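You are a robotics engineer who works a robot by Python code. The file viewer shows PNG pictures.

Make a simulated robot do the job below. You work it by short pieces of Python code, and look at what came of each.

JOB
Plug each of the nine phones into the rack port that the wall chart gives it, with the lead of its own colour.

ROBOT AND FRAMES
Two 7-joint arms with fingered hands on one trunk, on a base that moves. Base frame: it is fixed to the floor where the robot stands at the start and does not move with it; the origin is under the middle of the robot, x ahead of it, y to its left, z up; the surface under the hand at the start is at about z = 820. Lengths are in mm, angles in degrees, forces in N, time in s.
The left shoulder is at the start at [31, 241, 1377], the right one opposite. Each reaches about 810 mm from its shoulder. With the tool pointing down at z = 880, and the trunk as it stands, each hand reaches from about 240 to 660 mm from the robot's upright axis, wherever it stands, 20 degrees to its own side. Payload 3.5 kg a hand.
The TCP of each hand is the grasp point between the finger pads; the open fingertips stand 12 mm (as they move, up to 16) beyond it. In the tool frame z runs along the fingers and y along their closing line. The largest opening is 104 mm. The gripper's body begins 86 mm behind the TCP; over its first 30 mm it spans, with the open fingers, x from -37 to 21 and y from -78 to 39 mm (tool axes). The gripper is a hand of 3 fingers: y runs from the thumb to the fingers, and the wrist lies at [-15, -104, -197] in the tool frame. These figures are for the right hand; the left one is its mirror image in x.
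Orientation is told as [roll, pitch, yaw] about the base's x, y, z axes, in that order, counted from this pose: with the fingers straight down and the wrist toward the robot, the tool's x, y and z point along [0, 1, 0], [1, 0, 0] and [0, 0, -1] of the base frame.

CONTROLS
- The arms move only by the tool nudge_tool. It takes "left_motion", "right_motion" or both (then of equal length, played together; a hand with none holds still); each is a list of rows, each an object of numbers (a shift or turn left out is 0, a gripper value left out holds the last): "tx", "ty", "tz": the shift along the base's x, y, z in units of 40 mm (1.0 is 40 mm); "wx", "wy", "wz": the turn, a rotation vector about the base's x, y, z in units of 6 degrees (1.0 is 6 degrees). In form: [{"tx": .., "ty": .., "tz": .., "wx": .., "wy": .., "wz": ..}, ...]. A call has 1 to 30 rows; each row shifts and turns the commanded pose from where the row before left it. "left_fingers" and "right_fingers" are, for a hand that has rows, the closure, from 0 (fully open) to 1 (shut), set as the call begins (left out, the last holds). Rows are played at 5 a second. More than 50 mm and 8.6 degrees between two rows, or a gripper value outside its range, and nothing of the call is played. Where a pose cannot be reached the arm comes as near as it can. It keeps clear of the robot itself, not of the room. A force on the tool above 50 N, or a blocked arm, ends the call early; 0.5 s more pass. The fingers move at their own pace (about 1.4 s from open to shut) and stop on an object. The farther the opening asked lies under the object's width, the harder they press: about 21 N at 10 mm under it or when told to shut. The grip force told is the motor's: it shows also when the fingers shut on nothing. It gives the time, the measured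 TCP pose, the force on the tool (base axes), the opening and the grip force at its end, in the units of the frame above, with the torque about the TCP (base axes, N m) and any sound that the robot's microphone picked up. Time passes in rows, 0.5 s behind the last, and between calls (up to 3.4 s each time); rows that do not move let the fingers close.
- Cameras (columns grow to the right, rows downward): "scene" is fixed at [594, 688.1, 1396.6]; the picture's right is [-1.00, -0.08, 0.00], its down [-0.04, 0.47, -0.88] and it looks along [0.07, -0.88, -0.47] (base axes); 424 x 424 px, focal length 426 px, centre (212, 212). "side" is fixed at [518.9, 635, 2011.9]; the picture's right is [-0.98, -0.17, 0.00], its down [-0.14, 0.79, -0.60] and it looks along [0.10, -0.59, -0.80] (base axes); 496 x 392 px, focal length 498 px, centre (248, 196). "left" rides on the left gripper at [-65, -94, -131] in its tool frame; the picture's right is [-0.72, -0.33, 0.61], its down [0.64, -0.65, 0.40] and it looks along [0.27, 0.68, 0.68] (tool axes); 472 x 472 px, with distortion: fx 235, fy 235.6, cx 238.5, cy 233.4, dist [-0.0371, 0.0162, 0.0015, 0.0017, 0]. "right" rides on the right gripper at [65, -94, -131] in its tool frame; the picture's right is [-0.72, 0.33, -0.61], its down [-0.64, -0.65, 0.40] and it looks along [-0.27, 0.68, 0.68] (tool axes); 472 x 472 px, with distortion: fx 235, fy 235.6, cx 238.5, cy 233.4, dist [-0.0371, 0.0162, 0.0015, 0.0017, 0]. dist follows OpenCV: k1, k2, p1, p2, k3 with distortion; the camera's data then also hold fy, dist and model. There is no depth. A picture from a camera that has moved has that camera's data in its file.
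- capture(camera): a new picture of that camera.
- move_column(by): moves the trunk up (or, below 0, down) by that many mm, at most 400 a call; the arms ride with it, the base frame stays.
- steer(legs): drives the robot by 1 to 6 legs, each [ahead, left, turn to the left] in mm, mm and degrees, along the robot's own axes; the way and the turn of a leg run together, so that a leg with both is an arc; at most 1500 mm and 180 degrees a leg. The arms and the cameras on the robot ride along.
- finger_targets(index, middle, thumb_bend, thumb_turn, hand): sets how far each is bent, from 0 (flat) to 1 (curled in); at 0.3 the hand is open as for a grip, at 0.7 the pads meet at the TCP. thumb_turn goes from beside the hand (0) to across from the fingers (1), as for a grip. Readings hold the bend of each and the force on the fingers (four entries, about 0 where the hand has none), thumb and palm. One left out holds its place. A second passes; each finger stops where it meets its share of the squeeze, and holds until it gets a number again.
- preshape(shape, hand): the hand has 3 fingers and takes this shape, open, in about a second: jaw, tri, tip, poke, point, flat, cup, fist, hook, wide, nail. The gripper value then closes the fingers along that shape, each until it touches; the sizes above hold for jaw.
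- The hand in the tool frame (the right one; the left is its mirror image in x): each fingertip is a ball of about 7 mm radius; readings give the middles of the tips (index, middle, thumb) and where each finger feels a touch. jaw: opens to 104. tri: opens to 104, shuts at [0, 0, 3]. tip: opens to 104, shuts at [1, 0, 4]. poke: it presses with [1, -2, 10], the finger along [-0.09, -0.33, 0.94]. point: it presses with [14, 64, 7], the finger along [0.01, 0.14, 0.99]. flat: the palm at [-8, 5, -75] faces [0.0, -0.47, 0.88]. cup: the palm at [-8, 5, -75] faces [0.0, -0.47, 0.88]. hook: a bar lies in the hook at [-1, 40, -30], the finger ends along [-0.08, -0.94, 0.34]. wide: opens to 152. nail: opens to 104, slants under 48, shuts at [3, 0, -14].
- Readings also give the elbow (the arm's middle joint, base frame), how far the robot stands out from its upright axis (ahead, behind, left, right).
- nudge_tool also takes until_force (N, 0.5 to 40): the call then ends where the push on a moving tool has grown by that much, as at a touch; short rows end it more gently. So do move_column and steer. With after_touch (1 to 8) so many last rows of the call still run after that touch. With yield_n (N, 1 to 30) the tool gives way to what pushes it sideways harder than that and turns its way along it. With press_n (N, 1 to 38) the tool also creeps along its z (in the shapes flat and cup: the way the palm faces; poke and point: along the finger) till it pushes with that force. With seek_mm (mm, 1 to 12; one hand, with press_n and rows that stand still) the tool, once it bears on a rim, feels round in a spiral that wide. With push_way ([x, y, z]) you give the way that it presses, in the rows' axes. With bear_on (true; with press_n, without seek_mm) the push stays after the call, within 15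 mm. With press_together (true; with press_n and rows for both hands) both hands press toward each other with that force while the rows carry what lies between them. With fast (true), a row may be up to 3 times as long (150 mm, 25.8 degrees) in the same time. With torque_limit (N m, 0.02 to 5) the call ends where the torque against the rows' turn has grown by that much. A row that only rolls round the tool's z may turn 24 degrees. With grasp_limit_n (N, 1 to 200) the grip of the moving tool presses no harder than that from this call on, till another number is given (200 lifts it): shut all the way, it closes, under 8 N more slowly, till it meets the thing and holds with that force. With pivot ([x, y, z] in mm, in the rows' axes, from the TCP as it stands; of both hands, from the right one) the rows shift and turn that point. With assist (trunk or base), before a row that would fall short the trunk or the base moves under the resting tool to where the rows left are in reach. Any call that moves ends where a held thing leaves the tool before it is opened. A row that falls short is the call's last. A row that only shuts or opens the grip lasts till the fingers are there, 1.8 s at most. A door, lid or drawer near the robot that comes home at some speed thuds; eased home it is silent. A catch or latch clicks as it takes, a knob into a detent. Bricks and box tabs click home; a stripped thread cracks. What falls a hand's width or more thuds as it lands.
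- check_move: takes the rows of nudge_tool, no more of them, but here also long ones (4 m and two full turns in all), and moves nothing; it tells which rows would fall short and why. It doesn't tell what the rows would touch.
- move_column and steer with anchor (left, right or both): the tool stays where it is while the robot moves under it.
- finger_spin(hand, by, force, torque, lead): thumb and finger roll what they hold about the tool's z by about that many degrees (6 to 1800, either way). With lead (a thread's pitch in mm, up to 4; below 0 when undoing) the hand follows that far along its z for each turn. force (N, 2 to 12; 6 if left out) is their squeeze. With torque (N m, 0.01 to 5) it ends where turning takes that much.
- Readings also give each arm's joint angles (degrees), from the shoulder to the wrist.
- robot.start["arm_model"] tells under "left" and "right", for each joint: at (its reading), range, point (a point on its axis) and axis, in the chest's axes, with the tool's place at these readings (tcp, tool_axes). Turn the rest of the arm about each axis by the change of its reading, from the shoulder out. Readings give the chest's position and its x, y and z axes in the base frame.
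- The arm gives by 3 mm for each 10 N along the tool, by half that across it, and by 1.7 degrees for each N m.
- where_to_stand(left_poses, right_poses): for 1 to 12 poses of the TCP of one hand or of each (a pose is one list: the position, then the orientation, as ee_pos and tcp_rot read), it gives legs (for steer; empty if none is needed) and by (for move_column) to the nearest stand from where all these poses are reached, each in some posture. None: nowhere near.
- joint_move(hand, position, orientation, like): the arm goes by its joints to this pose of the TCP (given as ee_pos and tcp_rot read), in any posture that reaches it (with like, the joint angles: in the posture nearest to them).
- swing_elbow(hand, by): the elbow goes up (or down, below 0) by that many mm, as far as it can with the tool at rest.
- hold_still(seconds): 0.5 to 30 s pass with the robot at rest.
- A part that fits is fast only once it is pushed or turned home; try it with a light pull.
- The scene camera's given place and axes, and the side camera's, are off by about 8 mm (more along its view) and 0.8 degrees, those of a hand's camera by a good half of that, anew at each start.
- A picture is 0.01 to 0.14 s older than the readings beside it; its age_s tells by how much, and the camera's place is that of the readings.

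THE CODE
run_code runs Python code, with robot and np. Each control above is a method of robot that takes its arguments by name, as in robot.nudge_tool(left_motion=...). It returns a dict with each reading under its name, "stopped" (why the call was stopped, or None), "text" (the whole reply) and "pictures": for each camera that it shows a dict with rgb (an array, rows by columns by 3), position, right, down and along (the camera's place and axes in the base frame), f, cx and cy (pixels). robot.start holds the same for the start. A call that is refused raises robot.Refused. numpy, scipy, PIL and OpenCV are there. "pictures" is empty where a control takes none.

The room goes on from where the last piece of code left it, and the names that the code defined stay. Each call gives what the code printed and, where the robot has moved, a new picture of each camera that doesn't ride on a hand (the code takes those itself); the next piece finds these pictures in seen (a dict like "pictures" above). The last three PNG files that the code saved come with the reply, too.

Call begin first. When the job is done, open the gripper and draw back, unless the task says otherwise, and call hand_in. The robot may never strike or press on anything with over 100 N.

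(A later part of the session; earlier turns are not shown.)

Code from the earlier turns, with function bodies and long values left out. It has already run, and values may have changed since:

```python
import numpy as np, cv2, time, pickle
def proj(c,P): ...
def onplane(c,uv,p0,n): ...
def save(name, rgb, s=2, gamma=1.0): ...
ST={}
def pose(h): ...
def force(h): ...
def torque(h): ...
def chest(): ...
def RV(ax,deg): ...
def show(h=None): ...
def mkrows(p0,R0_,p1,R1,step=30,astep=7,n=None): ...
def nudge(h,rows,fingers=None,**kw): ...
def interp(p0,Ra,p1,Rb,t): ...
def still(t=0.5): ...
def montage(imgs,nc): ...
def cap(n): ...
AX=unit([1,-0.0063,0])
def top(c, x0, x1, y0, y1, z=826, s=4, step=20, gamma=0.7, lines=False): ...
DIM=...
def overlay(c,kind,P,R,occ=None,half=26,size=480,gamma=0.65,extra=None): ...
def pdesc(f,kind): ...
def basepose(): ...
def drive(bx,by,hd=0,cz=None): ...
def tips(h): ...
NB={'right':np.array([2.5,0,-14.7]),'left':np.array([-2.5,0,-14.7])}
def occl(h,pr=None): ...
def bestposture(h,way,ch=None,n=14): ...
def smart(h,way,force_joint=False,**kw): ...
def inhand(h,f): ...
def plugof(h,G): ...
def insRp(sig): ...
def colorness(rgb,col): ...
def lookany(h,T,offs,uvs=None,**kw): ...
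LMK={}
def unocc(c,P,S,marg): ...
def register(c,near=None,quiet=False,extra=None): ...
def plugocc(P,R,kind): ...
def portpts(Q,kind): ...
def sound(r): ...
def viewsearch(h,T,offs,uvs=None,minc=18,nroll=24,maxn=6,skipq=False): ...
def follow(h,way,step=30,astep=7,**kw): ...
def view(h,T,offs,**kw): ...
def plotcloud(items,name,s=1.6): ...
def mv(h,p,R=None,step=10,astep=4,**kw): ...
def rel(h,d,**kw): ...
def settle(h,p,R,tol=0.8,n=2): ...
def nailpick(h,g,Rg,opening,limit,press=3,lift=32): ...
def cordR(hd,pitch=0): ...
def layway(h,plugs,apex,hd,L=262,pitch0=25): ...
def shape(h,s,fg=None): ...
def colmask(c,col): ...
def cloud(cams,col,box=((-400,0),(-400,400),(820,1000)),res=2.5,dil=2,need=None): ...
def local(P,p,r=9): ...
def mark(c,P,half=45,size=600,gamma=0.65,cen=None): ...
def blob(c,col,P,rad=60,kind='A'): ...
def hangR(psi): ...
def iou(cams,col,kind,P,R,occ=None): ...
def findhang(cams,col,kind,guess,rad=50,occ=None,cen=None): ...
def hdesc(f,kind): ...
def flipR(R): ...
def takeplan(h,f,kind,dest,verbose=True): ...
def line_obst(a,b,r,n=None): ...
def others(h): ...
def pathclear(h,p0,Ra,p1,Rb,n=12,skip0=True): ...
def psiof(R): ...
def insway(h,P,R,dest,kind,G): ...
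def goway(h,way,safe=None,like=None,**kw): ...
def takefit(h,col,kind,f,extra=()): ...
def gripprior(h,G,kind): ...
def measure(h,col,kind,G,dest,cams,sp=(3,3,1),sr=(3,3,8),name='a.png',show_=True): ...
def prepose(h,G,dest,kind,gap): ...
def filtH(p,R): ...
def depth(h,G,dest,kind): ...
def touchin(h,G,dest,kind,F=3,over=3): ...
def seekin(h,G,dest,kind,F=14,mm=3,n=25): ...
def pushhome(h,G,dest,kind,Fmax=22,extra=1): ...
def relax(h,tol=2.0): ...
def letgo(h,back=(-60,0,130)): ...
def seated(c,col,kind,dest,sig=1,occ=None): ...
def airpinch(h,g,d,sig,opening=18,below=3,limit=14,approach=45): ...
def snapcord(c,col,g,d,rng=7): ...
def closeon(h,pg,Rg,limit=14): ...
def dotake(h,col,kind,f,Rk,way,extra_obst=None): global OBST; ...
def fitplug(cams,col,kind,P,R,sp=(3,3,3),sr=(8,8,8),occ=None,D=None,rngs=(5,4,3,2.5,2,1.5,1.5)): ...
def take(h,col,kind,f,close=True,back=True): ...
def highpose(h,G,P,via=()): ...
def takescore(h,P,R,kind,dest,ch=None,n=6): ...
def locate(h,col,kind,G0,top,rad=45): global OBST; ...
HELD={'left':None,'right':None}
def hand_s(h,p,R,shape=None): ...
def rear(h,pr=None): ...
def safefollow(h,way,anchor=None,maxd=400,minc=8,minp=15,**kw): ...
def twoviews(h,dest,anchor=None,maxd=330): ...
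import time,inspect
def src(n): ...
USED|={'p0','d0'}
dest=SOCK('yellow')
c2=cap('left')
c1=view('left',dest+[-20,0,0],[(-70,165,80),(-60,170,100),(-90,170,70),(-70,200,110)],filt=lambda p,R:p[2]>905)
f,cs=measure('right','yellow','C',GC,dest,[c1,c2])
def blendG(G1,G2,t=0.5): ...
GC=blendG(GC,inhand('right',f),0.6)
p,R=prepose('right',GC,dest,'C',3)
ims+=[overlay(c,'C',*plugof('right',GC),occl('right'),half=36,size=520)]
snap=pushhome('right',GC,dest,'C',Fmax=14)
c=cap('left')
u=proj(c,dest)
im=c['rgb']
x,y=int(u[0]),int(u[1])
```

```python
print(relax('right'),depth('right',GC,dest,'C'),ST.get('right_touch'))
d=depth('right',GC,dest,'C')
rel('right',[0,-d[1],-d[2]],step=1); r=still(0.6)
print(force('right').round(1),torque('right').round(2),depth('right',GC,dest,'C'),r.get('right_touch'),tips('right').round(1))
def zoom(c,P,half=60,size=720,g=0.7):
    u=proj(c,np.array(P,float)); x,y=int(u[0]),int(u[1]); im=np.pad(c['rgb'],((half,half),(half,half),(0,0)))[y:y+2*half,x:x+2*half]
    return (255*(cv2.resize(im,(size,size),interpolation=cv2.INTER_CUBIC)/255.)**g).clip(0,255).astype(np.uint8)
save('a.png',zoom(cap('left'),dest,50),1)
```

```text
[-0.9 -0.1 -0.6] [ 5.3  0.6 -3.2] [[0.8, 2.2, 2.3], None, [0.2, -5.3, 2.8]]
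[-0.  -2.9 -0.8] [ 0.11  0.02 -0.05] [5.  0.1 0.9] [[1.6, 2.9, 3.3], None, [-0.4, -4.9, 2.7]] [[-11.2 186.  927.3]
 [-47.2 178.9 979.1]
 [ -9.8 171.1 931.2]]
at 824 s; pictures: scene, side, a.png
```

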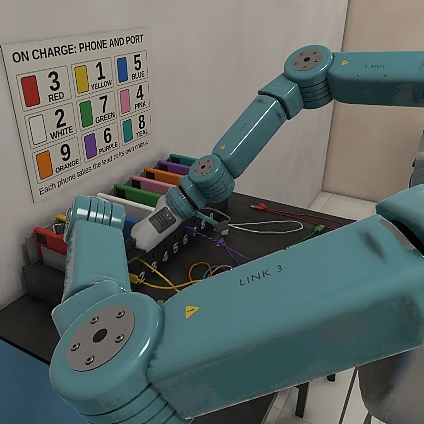

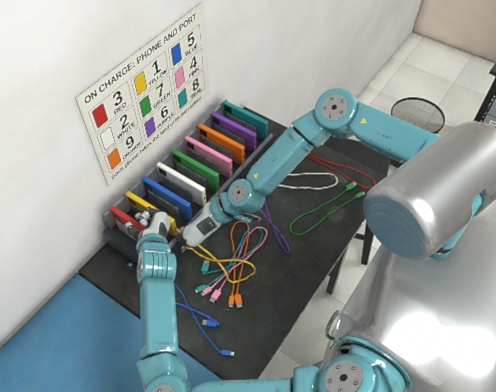

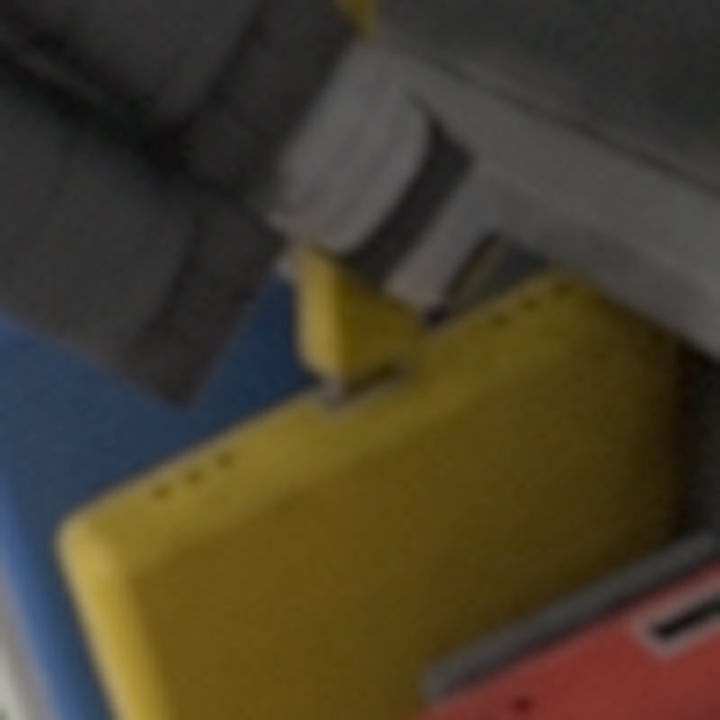

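```python
c=cap('left'); P,R=plugof('right',GC)
cr=register(c,dest,extra=plugocc(P,R,'C'))
f=fitplug([cr],'yellow','C',dest-AX*2,insRp(1),sp=(2,0.7,0.2),sr=(1,1,10),occ=occl('right')); print(pdesc(f,'C'),(f['tip']-dest).round(1))
ims=[overlay(cr,'C',f['P'],f['R'],occl('right'),half=36,size=600)]
rel('right',[0,-0.8,1.0],step=1); still(0.5); print(force('right'))
snap=pushhome('right',GC,dest,'C',Fmax=16); print(snap,depth('right',GC,dest,'C'))
ims.append(zoom(cap('left'),dest,36,600)); save('a.png',montage(ims,2),1)
```

```text
register n 4 med 0.49 shift [-0.7 -0.3  0.1] [-0.05  0.03  0.02]
cen [ -6.8 178.2 930. ] head -0.4 pitch -0.4 roll 90.0 q 0.07 sd [1.7 0.6 0.2 1.  1.  8. ] [ 3.5 -0.   0. ]
[-0.67 -1.18 -0.2 ]
 push: [(6.8, 3.2, ''), (6.5, 7.1, ''), (7.9, 10.7, ''), (8.3, 11.1, ''), (10.0, 14.0, ''), (10.5, 15.1, ''), (12.0, 17.3, '')] F [-17.3  -2.4  -2.3]
False [12.   1.7 -2.2]
at 832 s; pictures: scene, side, a.png
```

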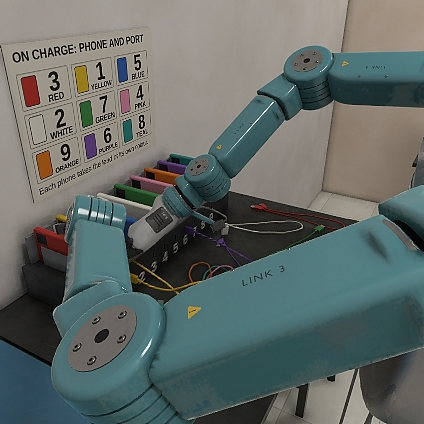

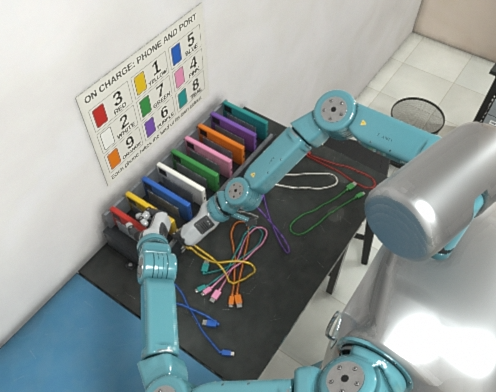

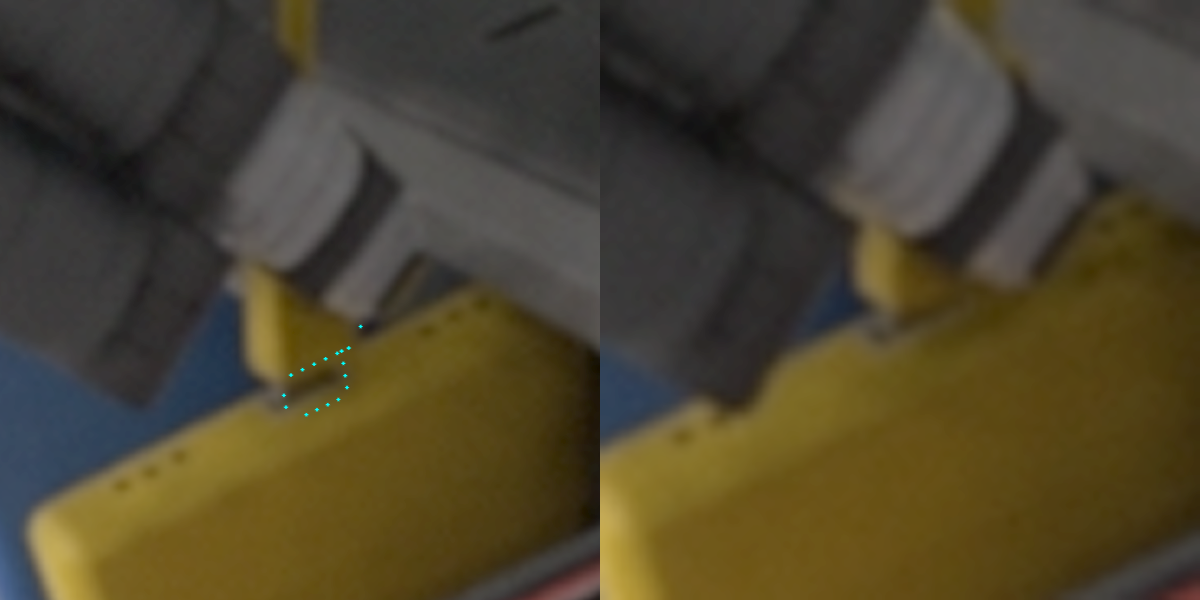

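```python
r=still(0.5); print(r.get('right_touch'),force('right').round(1),torque('right').round(2),tips('right').round(1)); print(r['text'][-900:])
print(relax('right'),depth('right',GC,dest,'C'))
c0=cap('left')
c1=view('left',dest+[-8,0,0],[(-12,120,30),(-15,130,40),(-20,140,50),(-25,150,60),(-30,165,70)],filt=lambda p,R:p[2]>905)
print(None if c1 is None else c1['position'].round(0))
save('a.png',montage([zoom(c,dest,40,700) for c in (c0,c1) if c is not None],2),1)
```

```text
[[1.5, 2.8, 3.0], None, [2.4, -3.8, 1.8]] [-16.7  -1.8  -2.1] [-0.05  0.03  0.02] [[ -2.7 187.3 925.3]
 [-39.5 179.9 976.4]
 [ -5.2 173.2 924.4]]
1, 33.0, -70.7, 84.6, -137.9, 21.2, 126.6]
left_elbow: [678.3, 457.3, 1126.4]
right_ee_pos: [817.0, 0.7, 928.4]
right_tcp_rot: [-45.4, 0.2, 65.2]
right_wrist_force: [-15.9, 5.3, -2.1]
right_mean force: [-16.45, 4.89, -1.93]
right_torque: [-0.03, 0.05, 0.02]
right_grip_width: 3.8
right_gripper_force: 20.8
right_shape: tip
right_bend: [0.7, 1.0, 0.67, 1.0]
right_finger forces: [20.6, 0.0, 0.0, 0.0, 24.4, 0.0]
right_fingertips: [[1.3, 5.7, 3.0], [-9.2, -2.1, -59.0], [3.7, -8.4, 2.0]]
right_touch: [[1.5, 2.8, 3.0], -, [2.4, -3.8, 1.8]]
right_joint angles: [94.0, 11.0, -125.7, 79.1, 8.6, -16.8, 40.2]
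right_elbow: [466.0, -173.5, 1233.3]
trunk travel left (down, up): [-352.0, 402.0]
robot x, y, heading: [259.7, 219.1, -24.1]
stands out: [681.0, 240.0, 456.0, 350.0]
chest position: [287.1, 209.5, 1259.3]
chest axes: [[0.9086, -0.4085, -0.087], [0.4101, 0.912, 0.0002], [0.0793, -0.0358, 0.9962]]
[-1.1  1.  -1.2] [ 9.1 -1.6 -1.1]
[-20. 311. 965.]
at 838 s; pictures: scene, side, a.png
```

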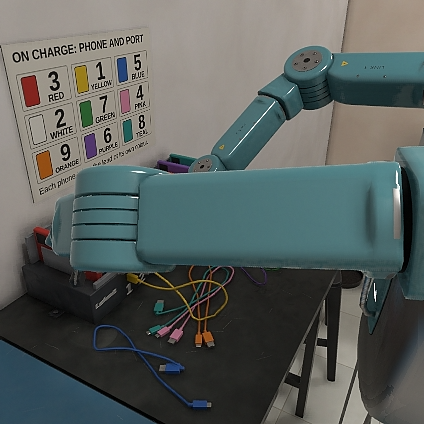

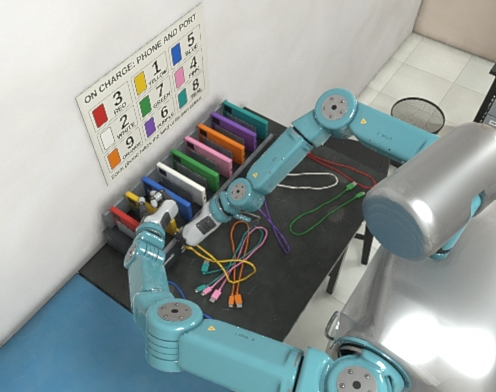

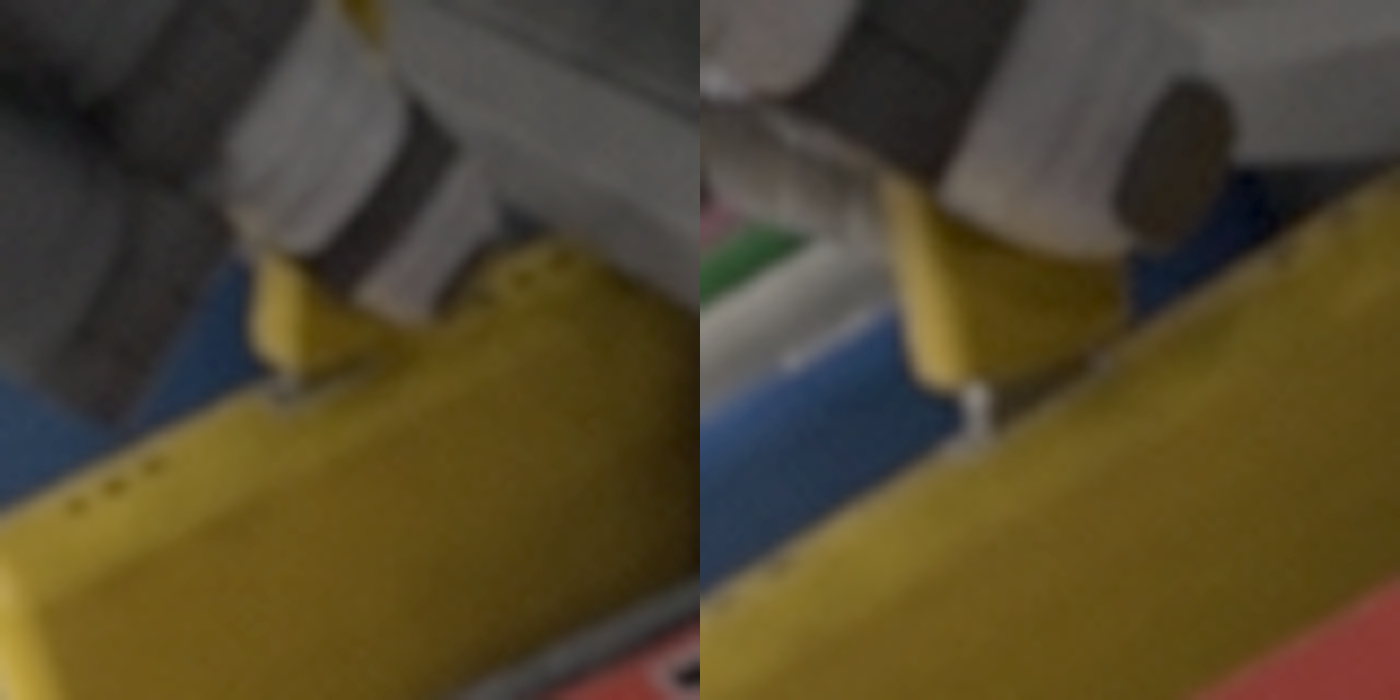

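```python
P,R=plugof('right',GC)
cr=register(c1,dest,extra=plugocc(P,R,'C'))
def yplane(c,uv,y): 
    return onplane(c,uv,np.array([0,y,0.]),np.array([0,1.,0])) 
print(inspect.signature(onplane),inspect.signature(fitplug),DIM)
u=proj(c1,dest); x,y=int(u[0]),int(u[1])
def unz(px,py,half=40,size=700): return np.array([x-half+(px+.5)*2*half/size-.5,y-half+(py+.5)*2*half/size-.5])
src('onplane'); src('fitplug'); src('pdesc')
```

```text
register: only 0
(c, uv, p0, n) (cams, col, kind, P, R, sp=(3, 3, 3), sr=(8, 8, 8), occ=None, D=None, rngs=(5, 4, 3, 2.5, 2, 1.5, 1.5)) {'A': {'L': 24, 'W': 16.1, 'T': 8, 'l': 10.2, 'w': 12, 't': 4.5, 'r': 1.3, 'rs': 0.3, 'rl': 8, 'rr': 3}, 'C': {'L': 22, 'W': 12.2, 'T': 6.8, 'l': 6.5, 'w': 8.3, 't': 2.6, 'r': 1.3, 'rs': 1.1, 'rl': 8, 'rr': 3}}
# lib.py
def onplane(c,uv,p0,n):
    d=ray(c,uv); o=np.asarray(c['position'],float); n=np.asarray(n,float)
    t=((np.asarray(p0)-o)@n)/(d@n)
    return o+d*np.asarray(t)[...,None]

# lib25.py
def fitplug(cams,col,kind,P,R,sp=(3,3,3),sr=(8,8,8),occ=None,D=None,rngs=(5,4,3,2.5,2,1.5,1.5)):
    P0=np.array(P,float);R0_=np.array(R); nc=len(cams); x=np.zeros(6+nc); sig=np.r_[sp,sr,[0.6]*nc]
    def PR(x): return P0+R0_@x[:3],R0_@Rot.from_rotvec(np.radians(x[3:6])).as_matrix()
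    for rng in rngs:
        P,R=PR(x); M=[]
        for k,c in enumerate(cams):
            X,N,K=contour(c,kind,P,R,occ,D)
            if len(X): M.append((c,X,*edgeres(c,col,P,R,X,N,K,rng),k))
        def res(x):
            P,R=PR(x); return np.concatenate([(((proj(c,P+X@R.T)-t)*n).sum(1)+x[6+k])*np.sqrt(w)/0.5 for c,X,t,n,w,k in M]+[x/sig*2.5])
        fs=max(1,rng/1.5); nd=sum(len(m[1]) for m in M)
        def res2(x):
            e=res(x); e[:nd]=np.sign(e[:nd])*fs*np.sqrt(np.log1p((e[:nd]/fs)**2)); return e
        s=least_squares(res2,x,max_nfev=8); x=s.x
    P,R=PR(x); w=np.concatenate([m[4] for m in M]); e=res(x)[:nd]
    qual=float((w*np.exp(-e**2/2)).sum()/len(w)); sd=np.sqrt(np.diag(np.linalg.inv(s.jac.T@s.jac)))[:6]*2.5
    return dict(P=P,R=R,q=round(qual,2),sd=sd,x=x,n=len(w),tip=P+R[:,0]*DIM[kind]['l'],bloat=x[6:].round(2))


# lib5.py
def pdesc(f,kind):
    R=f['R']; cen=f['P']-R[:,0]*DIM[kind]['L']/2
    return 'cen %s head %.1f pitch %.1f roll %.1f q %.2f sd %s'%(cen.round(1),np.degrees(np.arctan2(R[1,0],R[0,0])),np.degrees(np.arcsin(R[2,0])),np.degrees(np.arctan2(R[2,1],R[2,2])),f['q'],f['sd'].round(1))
at 838 s; pictures: none, as the robot has not moved
```

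```python
def sidev(c,y,x0,x1,z0,z1,s=16,g=0.7,grid=5):
    xs=np.arange(x0,x1,1/s); zs=np.arange(z1,z0,-1/s); X,Z=np.meshgrid(xs,zs); Pp=np.stack([X,np.full_like(X,y),Z],-1).reshape(-1,3)
    u=proj(c,Pp).reshape(len(zs),len(xs),2).astype(np.float32)
    im=cv2.remap(c['rgb'],u[...,0],u[...,1],cv2.INTER_CUBIC); im=(255*(im/255.)**g).clip(0,255).astype(np.uint8).copy()
    for gx in np.arange(np.ceil(x0/grid)*grid,x1,grid):
        for gz in np.arange(np.ceil(z0/grid)*grid,z1,grid):
            cv2.circle(im,(int((gx-x0)*s),int((z1-gz)*s)),1,(0,255,255),-1)
        cv2.putText(im,'%d'%gx,(int((gx-x0)*s)-8,12),0,0.4,(255,255,255),1)
    for gz in np.arange(np.ceil(z0/grid)*grid,z1,grid): cv2.putText(im,'%d'%gz,(2,int((z1-gz)*s)+4),0,0.4,(255,255,255),1)
    return im
save('a.png',sidev(c1,dest[1]+3.4,-30,25,905,955),1); print(dest,tips('right').round(1))
```

```text
[  7.22 178.07 929.9 ] [[ -6.3 185.3 924.1]
 [-43.3 177.2 976.6]
 [ -6.6 170.6 927.6]]
at 838 s; pictures: a.png
```

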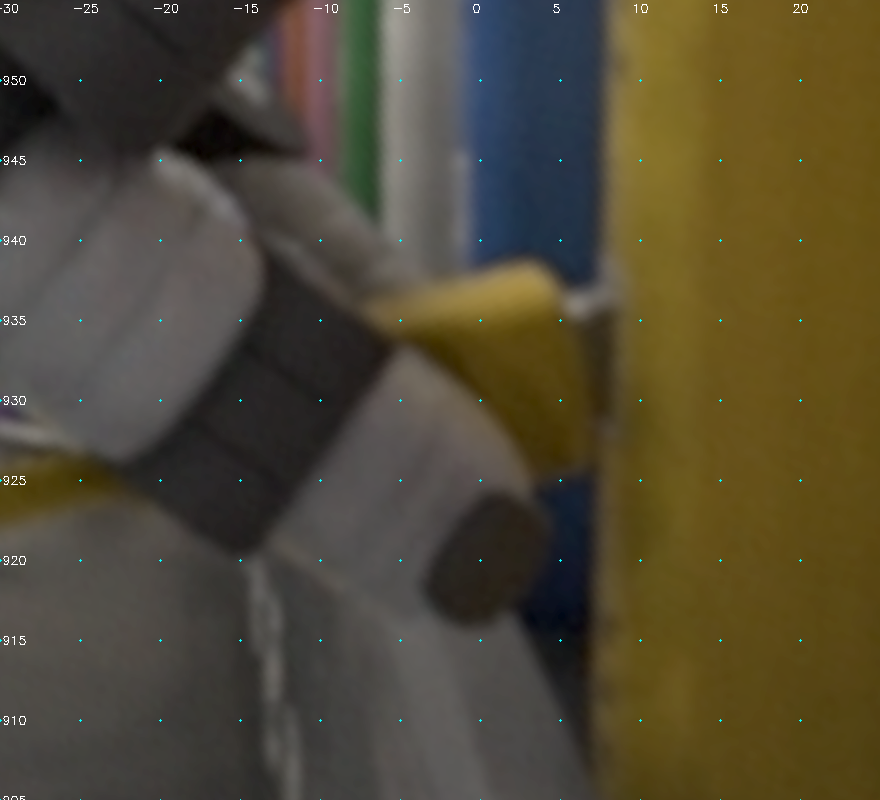

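```python
p,R=pose('right'); Q=RV([0,1,0],8); p1=dest+Q@(p-dest)+[0,0.8,2.2]
print(p,p1)
mv('right',p1,Q@R,step=1,astep=1.5); r=still(0.6); print(force('right').round(1),tips('right').round(1),pose('right')[0].round(1))
c1=cap('left'); save('a.png',sidev(c1,dest[1]+3.4,-30,25,905,955),1)
```

```text
[ -7.17 178.54 929.1 ] [ -7.14 179.34 933.31]
[-3.3 -1.  -2.2] [[ -7.3 185.4 929.6]
 [-37.3 177.5 985.8]
 [ -7.5 170.7 932.1]] [ -8.1 179.  933.7]
at 840 s; pictures: scene, side, a.png
```

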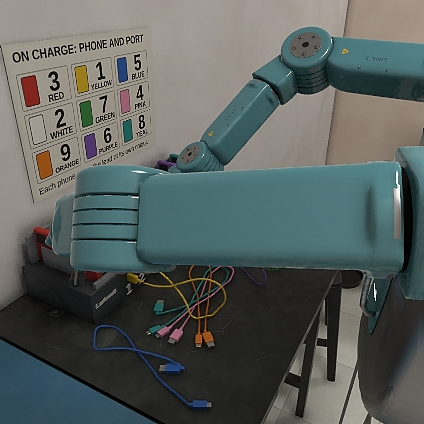

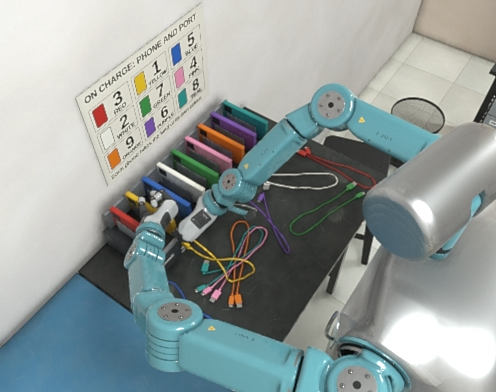

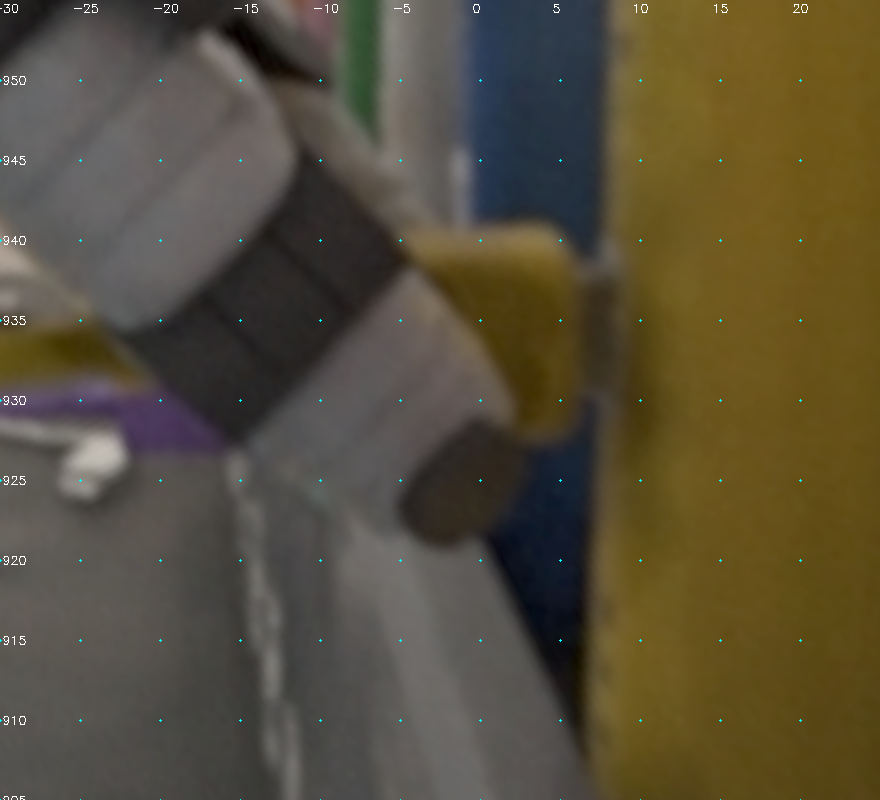

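```python
p,R=pose('right'); Q=RV([0,1,0],2); p1=dest+Q@(p-dest)+[0.5,-0.2,-1.9]
mv('right',p1,Q@R,step=1,astep=1.5); r=still(0.6); print(force('right').round(1),tips('right').round(1),pose('right')[0].round(1))
ims=[sidev(cap('left'),dest[1]+3.4,-25,20,910,950,s=14)]
def pushline(h,Fmax=20,extra=1,n=12,stepmm=1.5,line=None):
    snap=False; log=[]; pl=pose(h)[0] if line is None else line
    for k in range(n):
        p0,R0_=pose(h); e=pl-p0; e-=AX*(e@AX)
        d=AX*stepmm+np.clip(e*0.5,-0.6,0.6)*(np.abs(e)>0.3)
        r=nudge(h,mkrows(p0,R0_,p0+d,R0_,n=2)+[{}]*2); F=force(h); log.append(((pose(h)[0]-pl).round(1).tolist(),F.round(1).tolist(),r.get('heard') or ''))
        if r.get('heard') and ('snap' in r['heard'] or 'click' in r['heard']): snap=True
        if snap:
            if extra<=0: break
            extra-=1
        if -(F@AX)>Fmax or r['stopped']: break
    for l in log: print('   ',l)
    return snap
print(pushline('right',Fmax=16,extra=0))
ims+=[sidev(cap('left'),dest[1]+3.4,-25,20,910,950,s=14)]; save('a.png',np.hstack(ims),1)
```

```text
[-4.4 -1.8 -1.5] [[ -7.  186.3 929.1]
 [-34.9 178.5 986.5]
 [ -7.1 171.5 931.7]] [ -7.8 179.8 933.3]
    ([-0.7, -0.2, -0.8], [-6.1, -1.3, -1.0], '')
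    ([-0.4, -0.2, -1.2], [-6.6, -1.5, -2.4], '')
    ([1.1, 0.9, -1.6], [-8.7, -1.9, -2.7], '')
    ([0.8, -0.5, -0.9], [-9.3, -1.7, -1.9], '')
    ([3.3, 0.1, 0.3], [-9.7, -1.8, -2.3], 'snap')
True
at 846 s; pictures: scene, side, a.png
```

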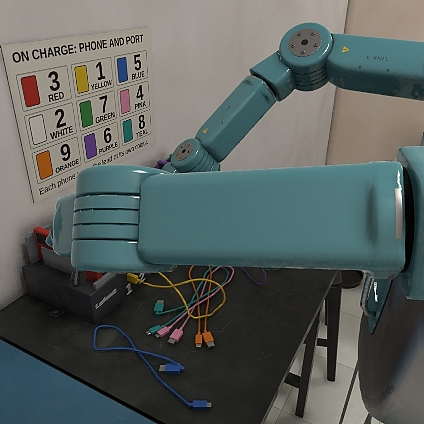

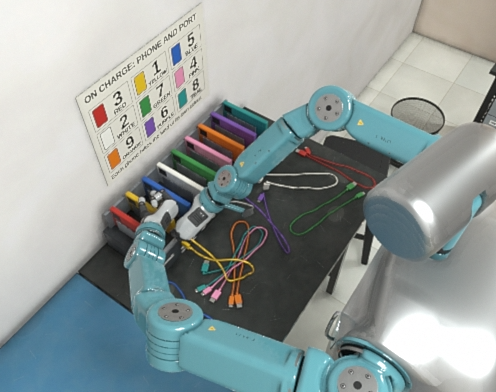

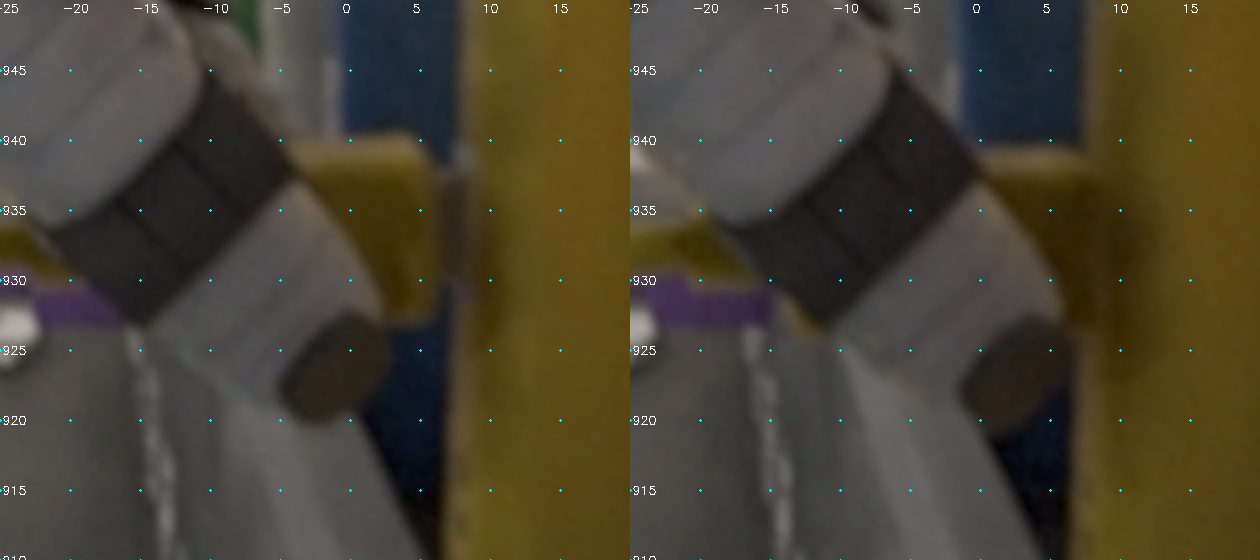

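```python
print(relax('right'))
nudge('right',[{}]*3,fingers=0.82); rel('right',[-14,0,35],step=8); rel('right',[-50,-60,70],step=20)
HELD['right']=None; USED|={'s1'}
still(0.5); c=cap('left'); save('a.png',zoom(c,dest+[-10,0,-20],90,800),1); print(list(LMK.keys())); show()
```

```text
[-1.8 -0.2 -1.3]
['p0', 's0', 'd0', 'p1', 's1', 'd1', 'p2', 's2', 'd2', 'p3', 's3', 'd3', 'p4', 's4', 'd4', 'p5', 's5', 'd5', 'p6', 's6', 'd6', 'p7', 's7', 'd7', 'p8', 's8', 'd8']
left p [ 91.2 173.9 999. ] y [-0.31 -0.95  0.02] z [ 0.92 -0.3  -0.27] F [ 0.4  0.6 -0.5] w 18.6 gf 0.0 q [  88.   16. -122.   57. -120.  -27.  137.]
right p [ -67.5  119.8 1037.8] y [ 0.02  1.   -0.01] z [ 0.59 -0.01 -0.81] F [ 0.2 -0.6  0.4] w 20.0 gf 0.2 q [ 125.   20. -139.  106.   28.  -11.   44.]
at 854 s; pictures: scene, side, a.png
```

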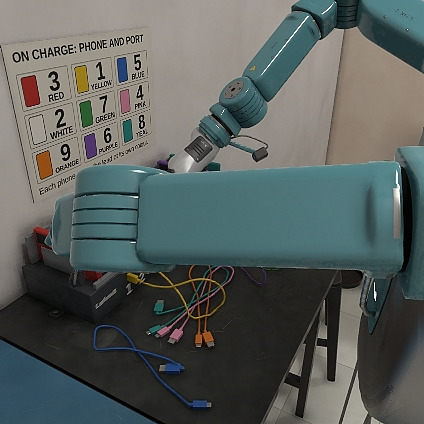

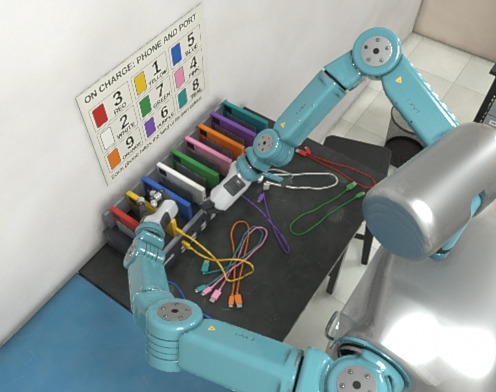

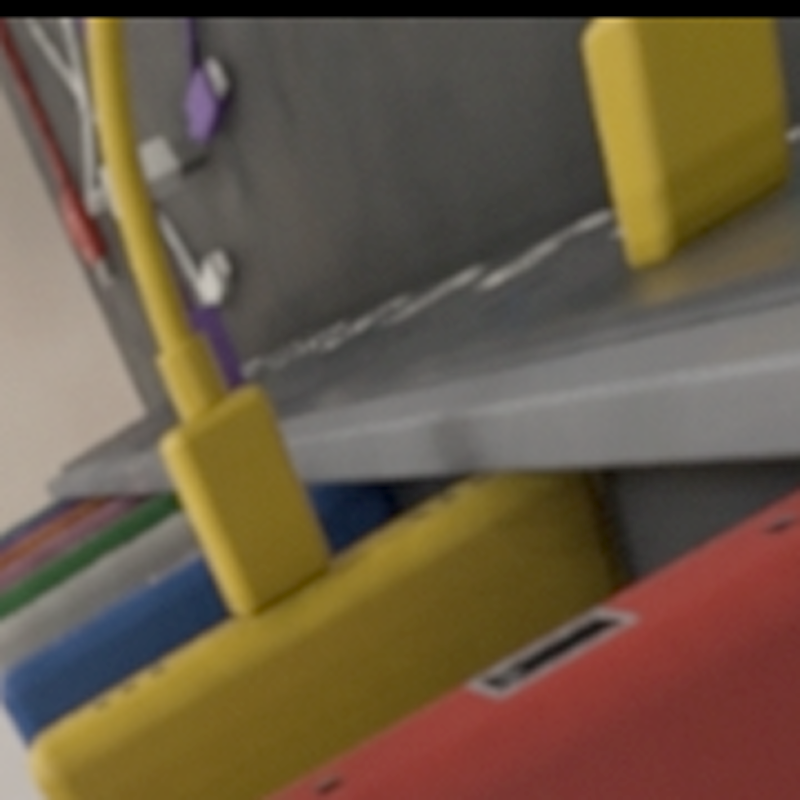

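```python
rel('left',[-30,20,70],step=15); rel('left',[-120,60,20],step=25)
rel('right',[-30,-120,40],step=25)
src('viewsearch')
cL=view('left',np.array([-130,150,825.]),[(0,60,330),(-40,80,330),(-60,100,340),(0,120,350)])
cR=view('right',np.array([-130,20,825.]),[(0,-60,330),(-40,-80,330),(-60,-100,340),(0,-120,350)])
cL=cap('left')
save('a.png',top(cL,-300,10,-60,340,s=2.5),1); save('b.png',top(cR,-300,10,-130,270,s=2.5),1); show()
```

```text
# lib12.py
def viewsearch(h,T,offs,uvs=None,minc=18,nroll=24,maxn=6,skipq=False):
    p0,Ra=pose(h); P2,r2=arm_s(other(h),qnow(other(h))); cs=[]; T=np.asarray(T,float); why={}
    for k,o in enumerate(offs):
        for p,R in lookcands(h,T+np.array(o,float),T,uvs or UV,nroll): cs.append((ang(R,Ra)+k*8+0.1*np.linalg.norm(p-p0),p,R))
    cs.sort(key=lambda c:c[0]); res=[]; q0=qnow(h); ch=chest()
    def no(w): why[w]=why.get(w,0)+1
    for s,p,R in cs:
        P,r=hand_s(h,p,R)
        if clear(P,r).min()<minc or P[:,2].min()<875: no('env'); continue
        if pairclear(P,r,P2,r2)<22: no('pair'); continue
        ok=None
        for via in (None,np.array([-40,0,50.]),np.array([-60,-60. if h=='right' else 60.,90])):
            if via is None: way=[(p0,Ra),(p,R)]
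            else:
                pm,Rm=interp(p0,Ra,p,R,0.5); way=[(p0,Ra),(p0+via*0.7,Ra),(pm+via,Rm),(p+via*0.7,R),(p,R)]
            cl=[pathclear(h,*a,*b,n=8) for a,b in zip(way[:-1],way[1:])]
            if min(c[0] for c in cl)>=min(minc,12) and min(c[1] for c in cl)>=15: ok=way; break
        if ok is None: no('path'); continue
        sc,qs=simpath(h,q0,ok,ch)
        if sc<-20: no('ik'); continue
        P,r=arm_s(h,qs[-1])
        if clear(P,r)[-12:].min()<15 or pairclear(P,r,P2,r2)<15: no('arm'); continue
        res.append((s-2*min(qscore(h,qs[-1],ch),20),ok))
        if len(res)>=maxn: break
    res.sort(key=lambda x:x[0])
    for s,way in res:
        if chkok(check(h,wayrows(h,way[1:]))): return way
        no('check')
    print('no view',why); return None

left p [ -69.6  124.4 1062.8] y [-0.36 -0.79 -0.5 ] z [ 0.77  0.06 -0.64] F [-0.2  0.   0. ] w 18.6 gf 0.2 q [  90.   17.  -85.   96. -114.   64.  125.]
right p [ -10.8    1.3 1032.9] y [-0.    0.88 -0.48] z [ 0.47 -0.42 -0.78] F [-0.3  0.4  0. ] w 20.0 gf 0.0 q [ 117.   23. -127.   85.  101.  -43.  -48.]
at 864 s; pictures: scene, side, a.png, b.png
```

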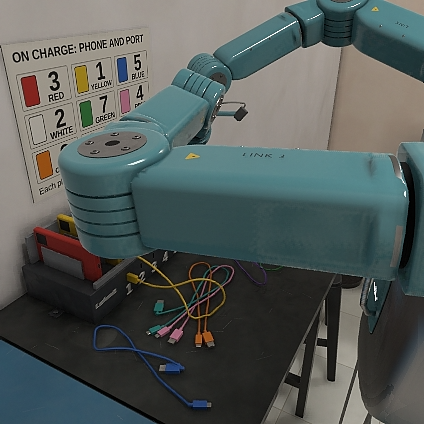

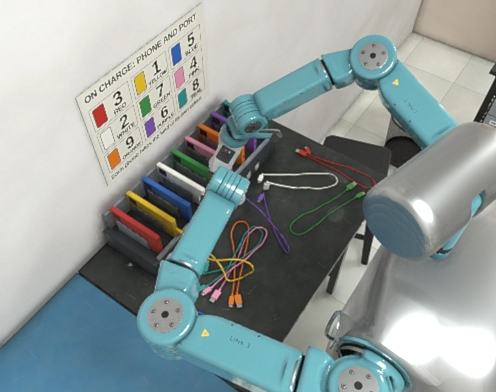

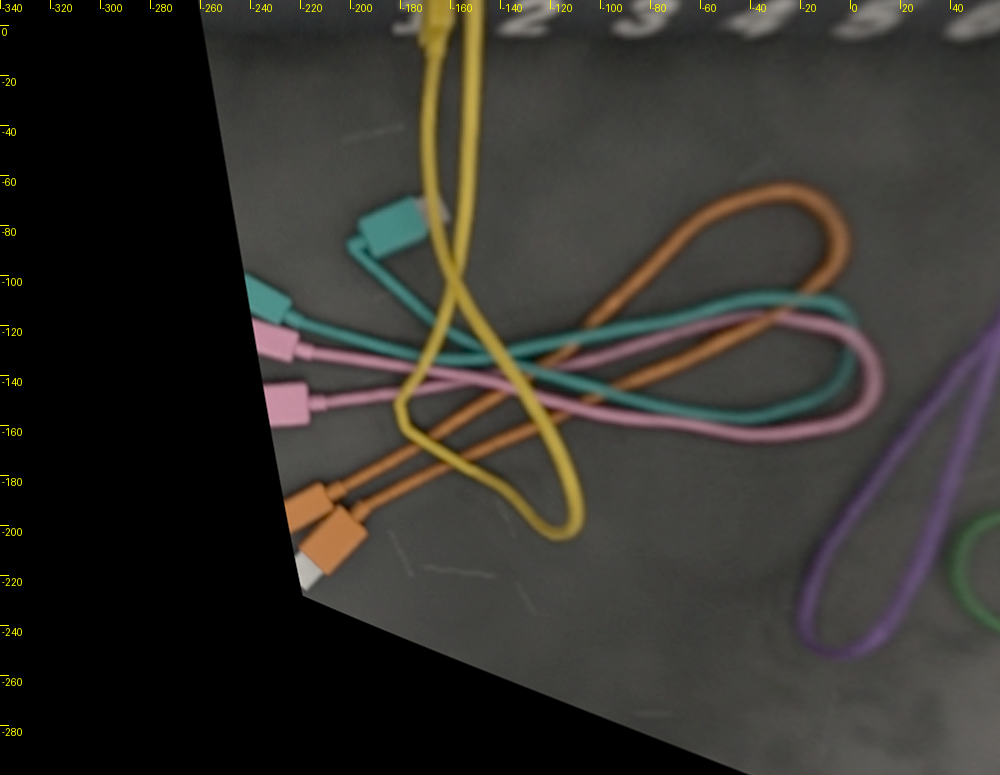

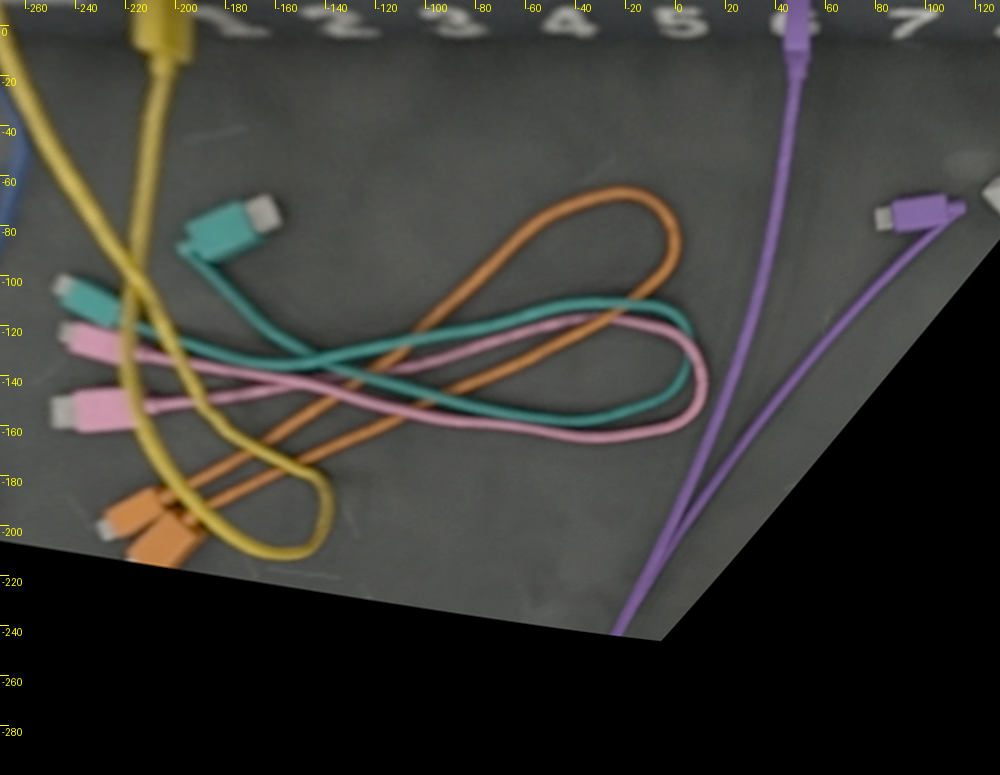

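```python
rel('left',[-60,160,40],step=25)
T=np.array([-140,5,823.])
c1=view('right',T,[(0,-20,200),(-20,-30,210),(0,-50,220),(-40,-40,230)],minc=25)
c2=view('right',T,[(-90,-90,200),(-60,-120,200),(-110,-60,210)],minc=25)
save('a.png',np.hstack([top(c,-200,-60,-60,80,z=822,s=5.5,step=10) for c in (c1,c2)]),1); show(); print(NB)
```

```text
left p [-127.5  283.5 1102.6] y [-0.35 -0.79 -0.5 ] z [ 0.76  0.06 -0.64] F [-0.3  0.7  0.1] w 18.6 gf 0.0 q [  93.   49.  -80.  124. -104.   66.  119.]
right p [-92.3 -39.5 932.5] y [ 0.18  0.94 -0.29] z [ 0.54 -0.34 -0.77] F [ 0.  -0.3  0.6] w 20.0 gf 0.1 q [  99.   46. -122.  112.   42.  -38.   -2.]
{'right': array([  2.5,   0. , -14.7]), 'left': array([ -2.5,   0. , -14.7])}
at 870 s; pictures: scene, side, a.png
```

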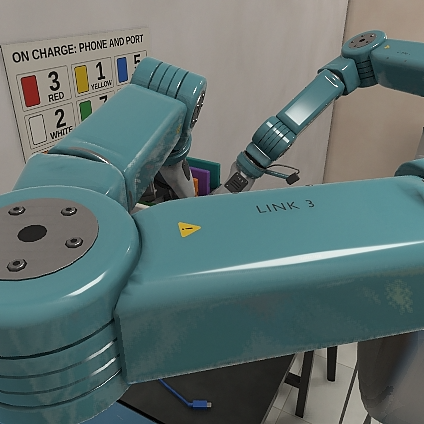

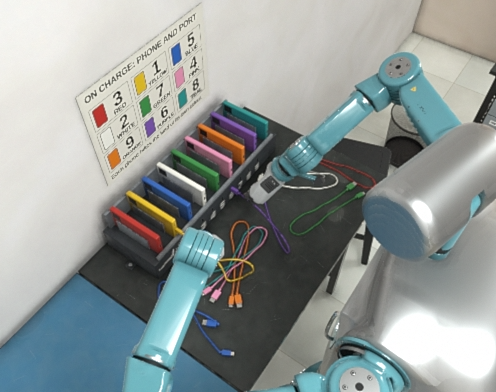

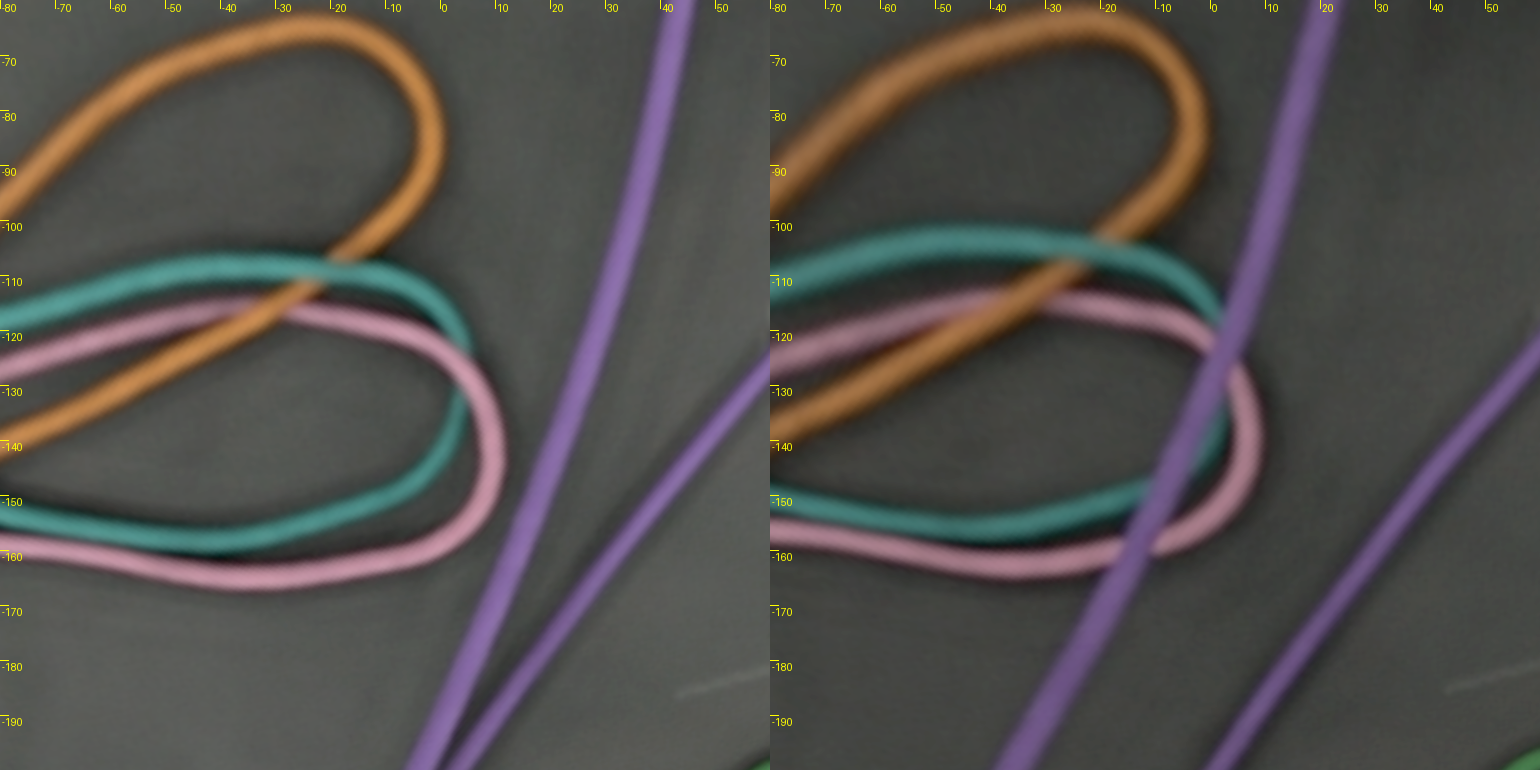

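```python
rel('right',[-30,-20,70],step=20)
shape('right','nail',1-10/103.5)
print(ST['right_fingertips'],ST['right_grip_width'])
Rg=cordR(35); g=np.array([-159.5,0.5,828]); pg=g-Rg@NB['right']
way=[(pg+[0,0,110],Rg),(pg,Rg),(pg+[-60,-60,250],cordR(35,20))]
smart('right',way); show()
```

```text
[[3.1, 11.1, -14.3], [-8.9, -3.6, -47.8], [3.0, -12.4, -15.4]] 9.7
Traceback (most recent call last):
  File "code115", line 6, in <module>
    smart('right',way); show()
    ~~~~~^^^^^^^^^^^^^
Exception: no posture
at 876 s; pictures: scene, side
```

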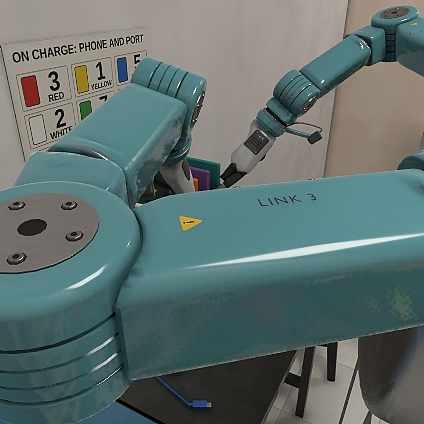

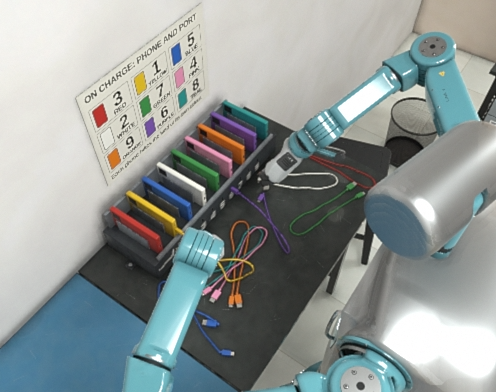

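```python
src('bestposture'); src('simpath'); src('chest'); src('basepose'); print(chest()[0],basepose())
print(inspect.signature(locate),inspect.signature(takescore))
```

```text
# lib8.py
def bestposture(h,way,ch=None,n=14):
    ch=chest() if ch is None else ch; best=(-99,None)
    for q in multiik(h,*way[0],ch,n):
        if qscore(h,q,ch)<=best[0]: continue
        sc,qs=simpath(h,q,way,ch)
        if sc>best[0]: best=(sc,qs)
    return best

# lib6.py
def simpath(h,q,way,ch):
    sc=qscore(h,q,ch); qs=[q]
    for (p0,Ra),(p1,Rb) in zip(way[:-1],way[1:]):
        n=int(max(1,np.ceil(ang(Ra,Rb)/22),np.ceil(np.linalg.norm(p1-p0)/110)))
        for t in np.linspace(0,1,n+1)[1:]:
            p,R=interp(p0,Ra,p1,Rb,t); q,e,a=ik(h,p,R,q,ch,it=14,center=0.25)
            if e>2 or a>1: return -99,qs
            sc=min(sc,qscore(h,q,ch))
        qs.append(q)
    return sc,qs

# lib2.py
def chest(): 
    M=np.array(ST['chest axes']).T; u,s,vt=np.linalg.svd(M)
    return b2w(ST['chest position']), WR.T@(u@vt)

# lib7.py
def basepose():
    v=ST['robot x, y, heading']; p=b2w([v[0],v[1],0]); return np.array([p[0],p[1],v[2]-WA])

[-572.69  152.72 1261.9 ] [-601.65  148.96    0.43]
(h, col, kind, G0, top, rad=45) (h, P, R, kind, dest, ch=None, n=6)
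at 876 s; pictures: none, as the robot has not moved
```

```python
def chat(bx,by,cz=None):
    c=chest(); b=basepose(); return (np.array([c[0][0]+bx-b[0],c[0][1]+by-b[1],c[0][2] if cz is None else cz]),c[1])
def cordpose(h,P,hd,pitch): R=cordR(hd,pitch); return (np.array(P,float)-R@NB[h],R)
wayP=[(pg+[0,0,110],Rg),(pg,Rg),cordpose('right',[-200,-40,900],35,5),cordpose('right',[-210,0,1050],45,25),cordpose('right',[-190,20,1270],50,40)]
for bx,by in ((-601,149),(-601,60),(-601,0),(-630,60),(-630,120),(-660,60)):
    print(bx,by,[round(bestposture('right',wayP[:k],chat(bx,by),n=6)[0]) for k in (2,3,4,5)])
```

```text
-601 149 [25, 20, 4, 2]
-601 60 [29, 21, 4, 2]
-601 0 [34, 24, 7, 5]
-630 60 [36, 27, 10, 8]
-630 120 [33, 26, 9, 7]
-660 60 [43, 33, 16, 14]
at 876 s; pictures: none, as the robot has not moved
```

```python
drive(-620,50)
smart('right',wayP)
mv('right',pg+[0,0,45],Rg,step=12); print(settle('right',pg+[0,0,45],Rg)); c=cap('right')
t=tips('right'); print(t.round(1))
im=top(c,-200,-100,-50,50,z=822,s=8,step=10)
for q in t[[0,2]]: cv2.circle(im,(int((50-q[1])*8),int((-100-q[0])*8)),56,(255,255,0),1)
save('a.png',im,1); show()
```

```text
base [-621.9   53.2   -0.1] chest [-591.   53. 1262.]
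[-0.3 -0.2  0. ]
[[-149.6    7.8  872.1]
 [-156.1  -12.2  905.2]
 [-170.2   -6.4  873.8]]
left p [-146.   185.4 1102.1] y [-0.35 -0.79 -0.5 ] z [ 0.76  0.06 -0.64] F [0.1 0.  0.6] w 18.6 gf 0.0 q [  92.   49.  -81.  124. -105.   65.  119.]
right p [-158.4   -1.7  858.3] y [ 0.82  0.57 -0.  ] z [-0.  0. -1.] F [-0.9 -0.4  0.3] w 10.3 gf 0.2 q [  74.   32. -104.  102.   33.  -46.   60.]
at 884 s; pictures: scene, side, a.png
```

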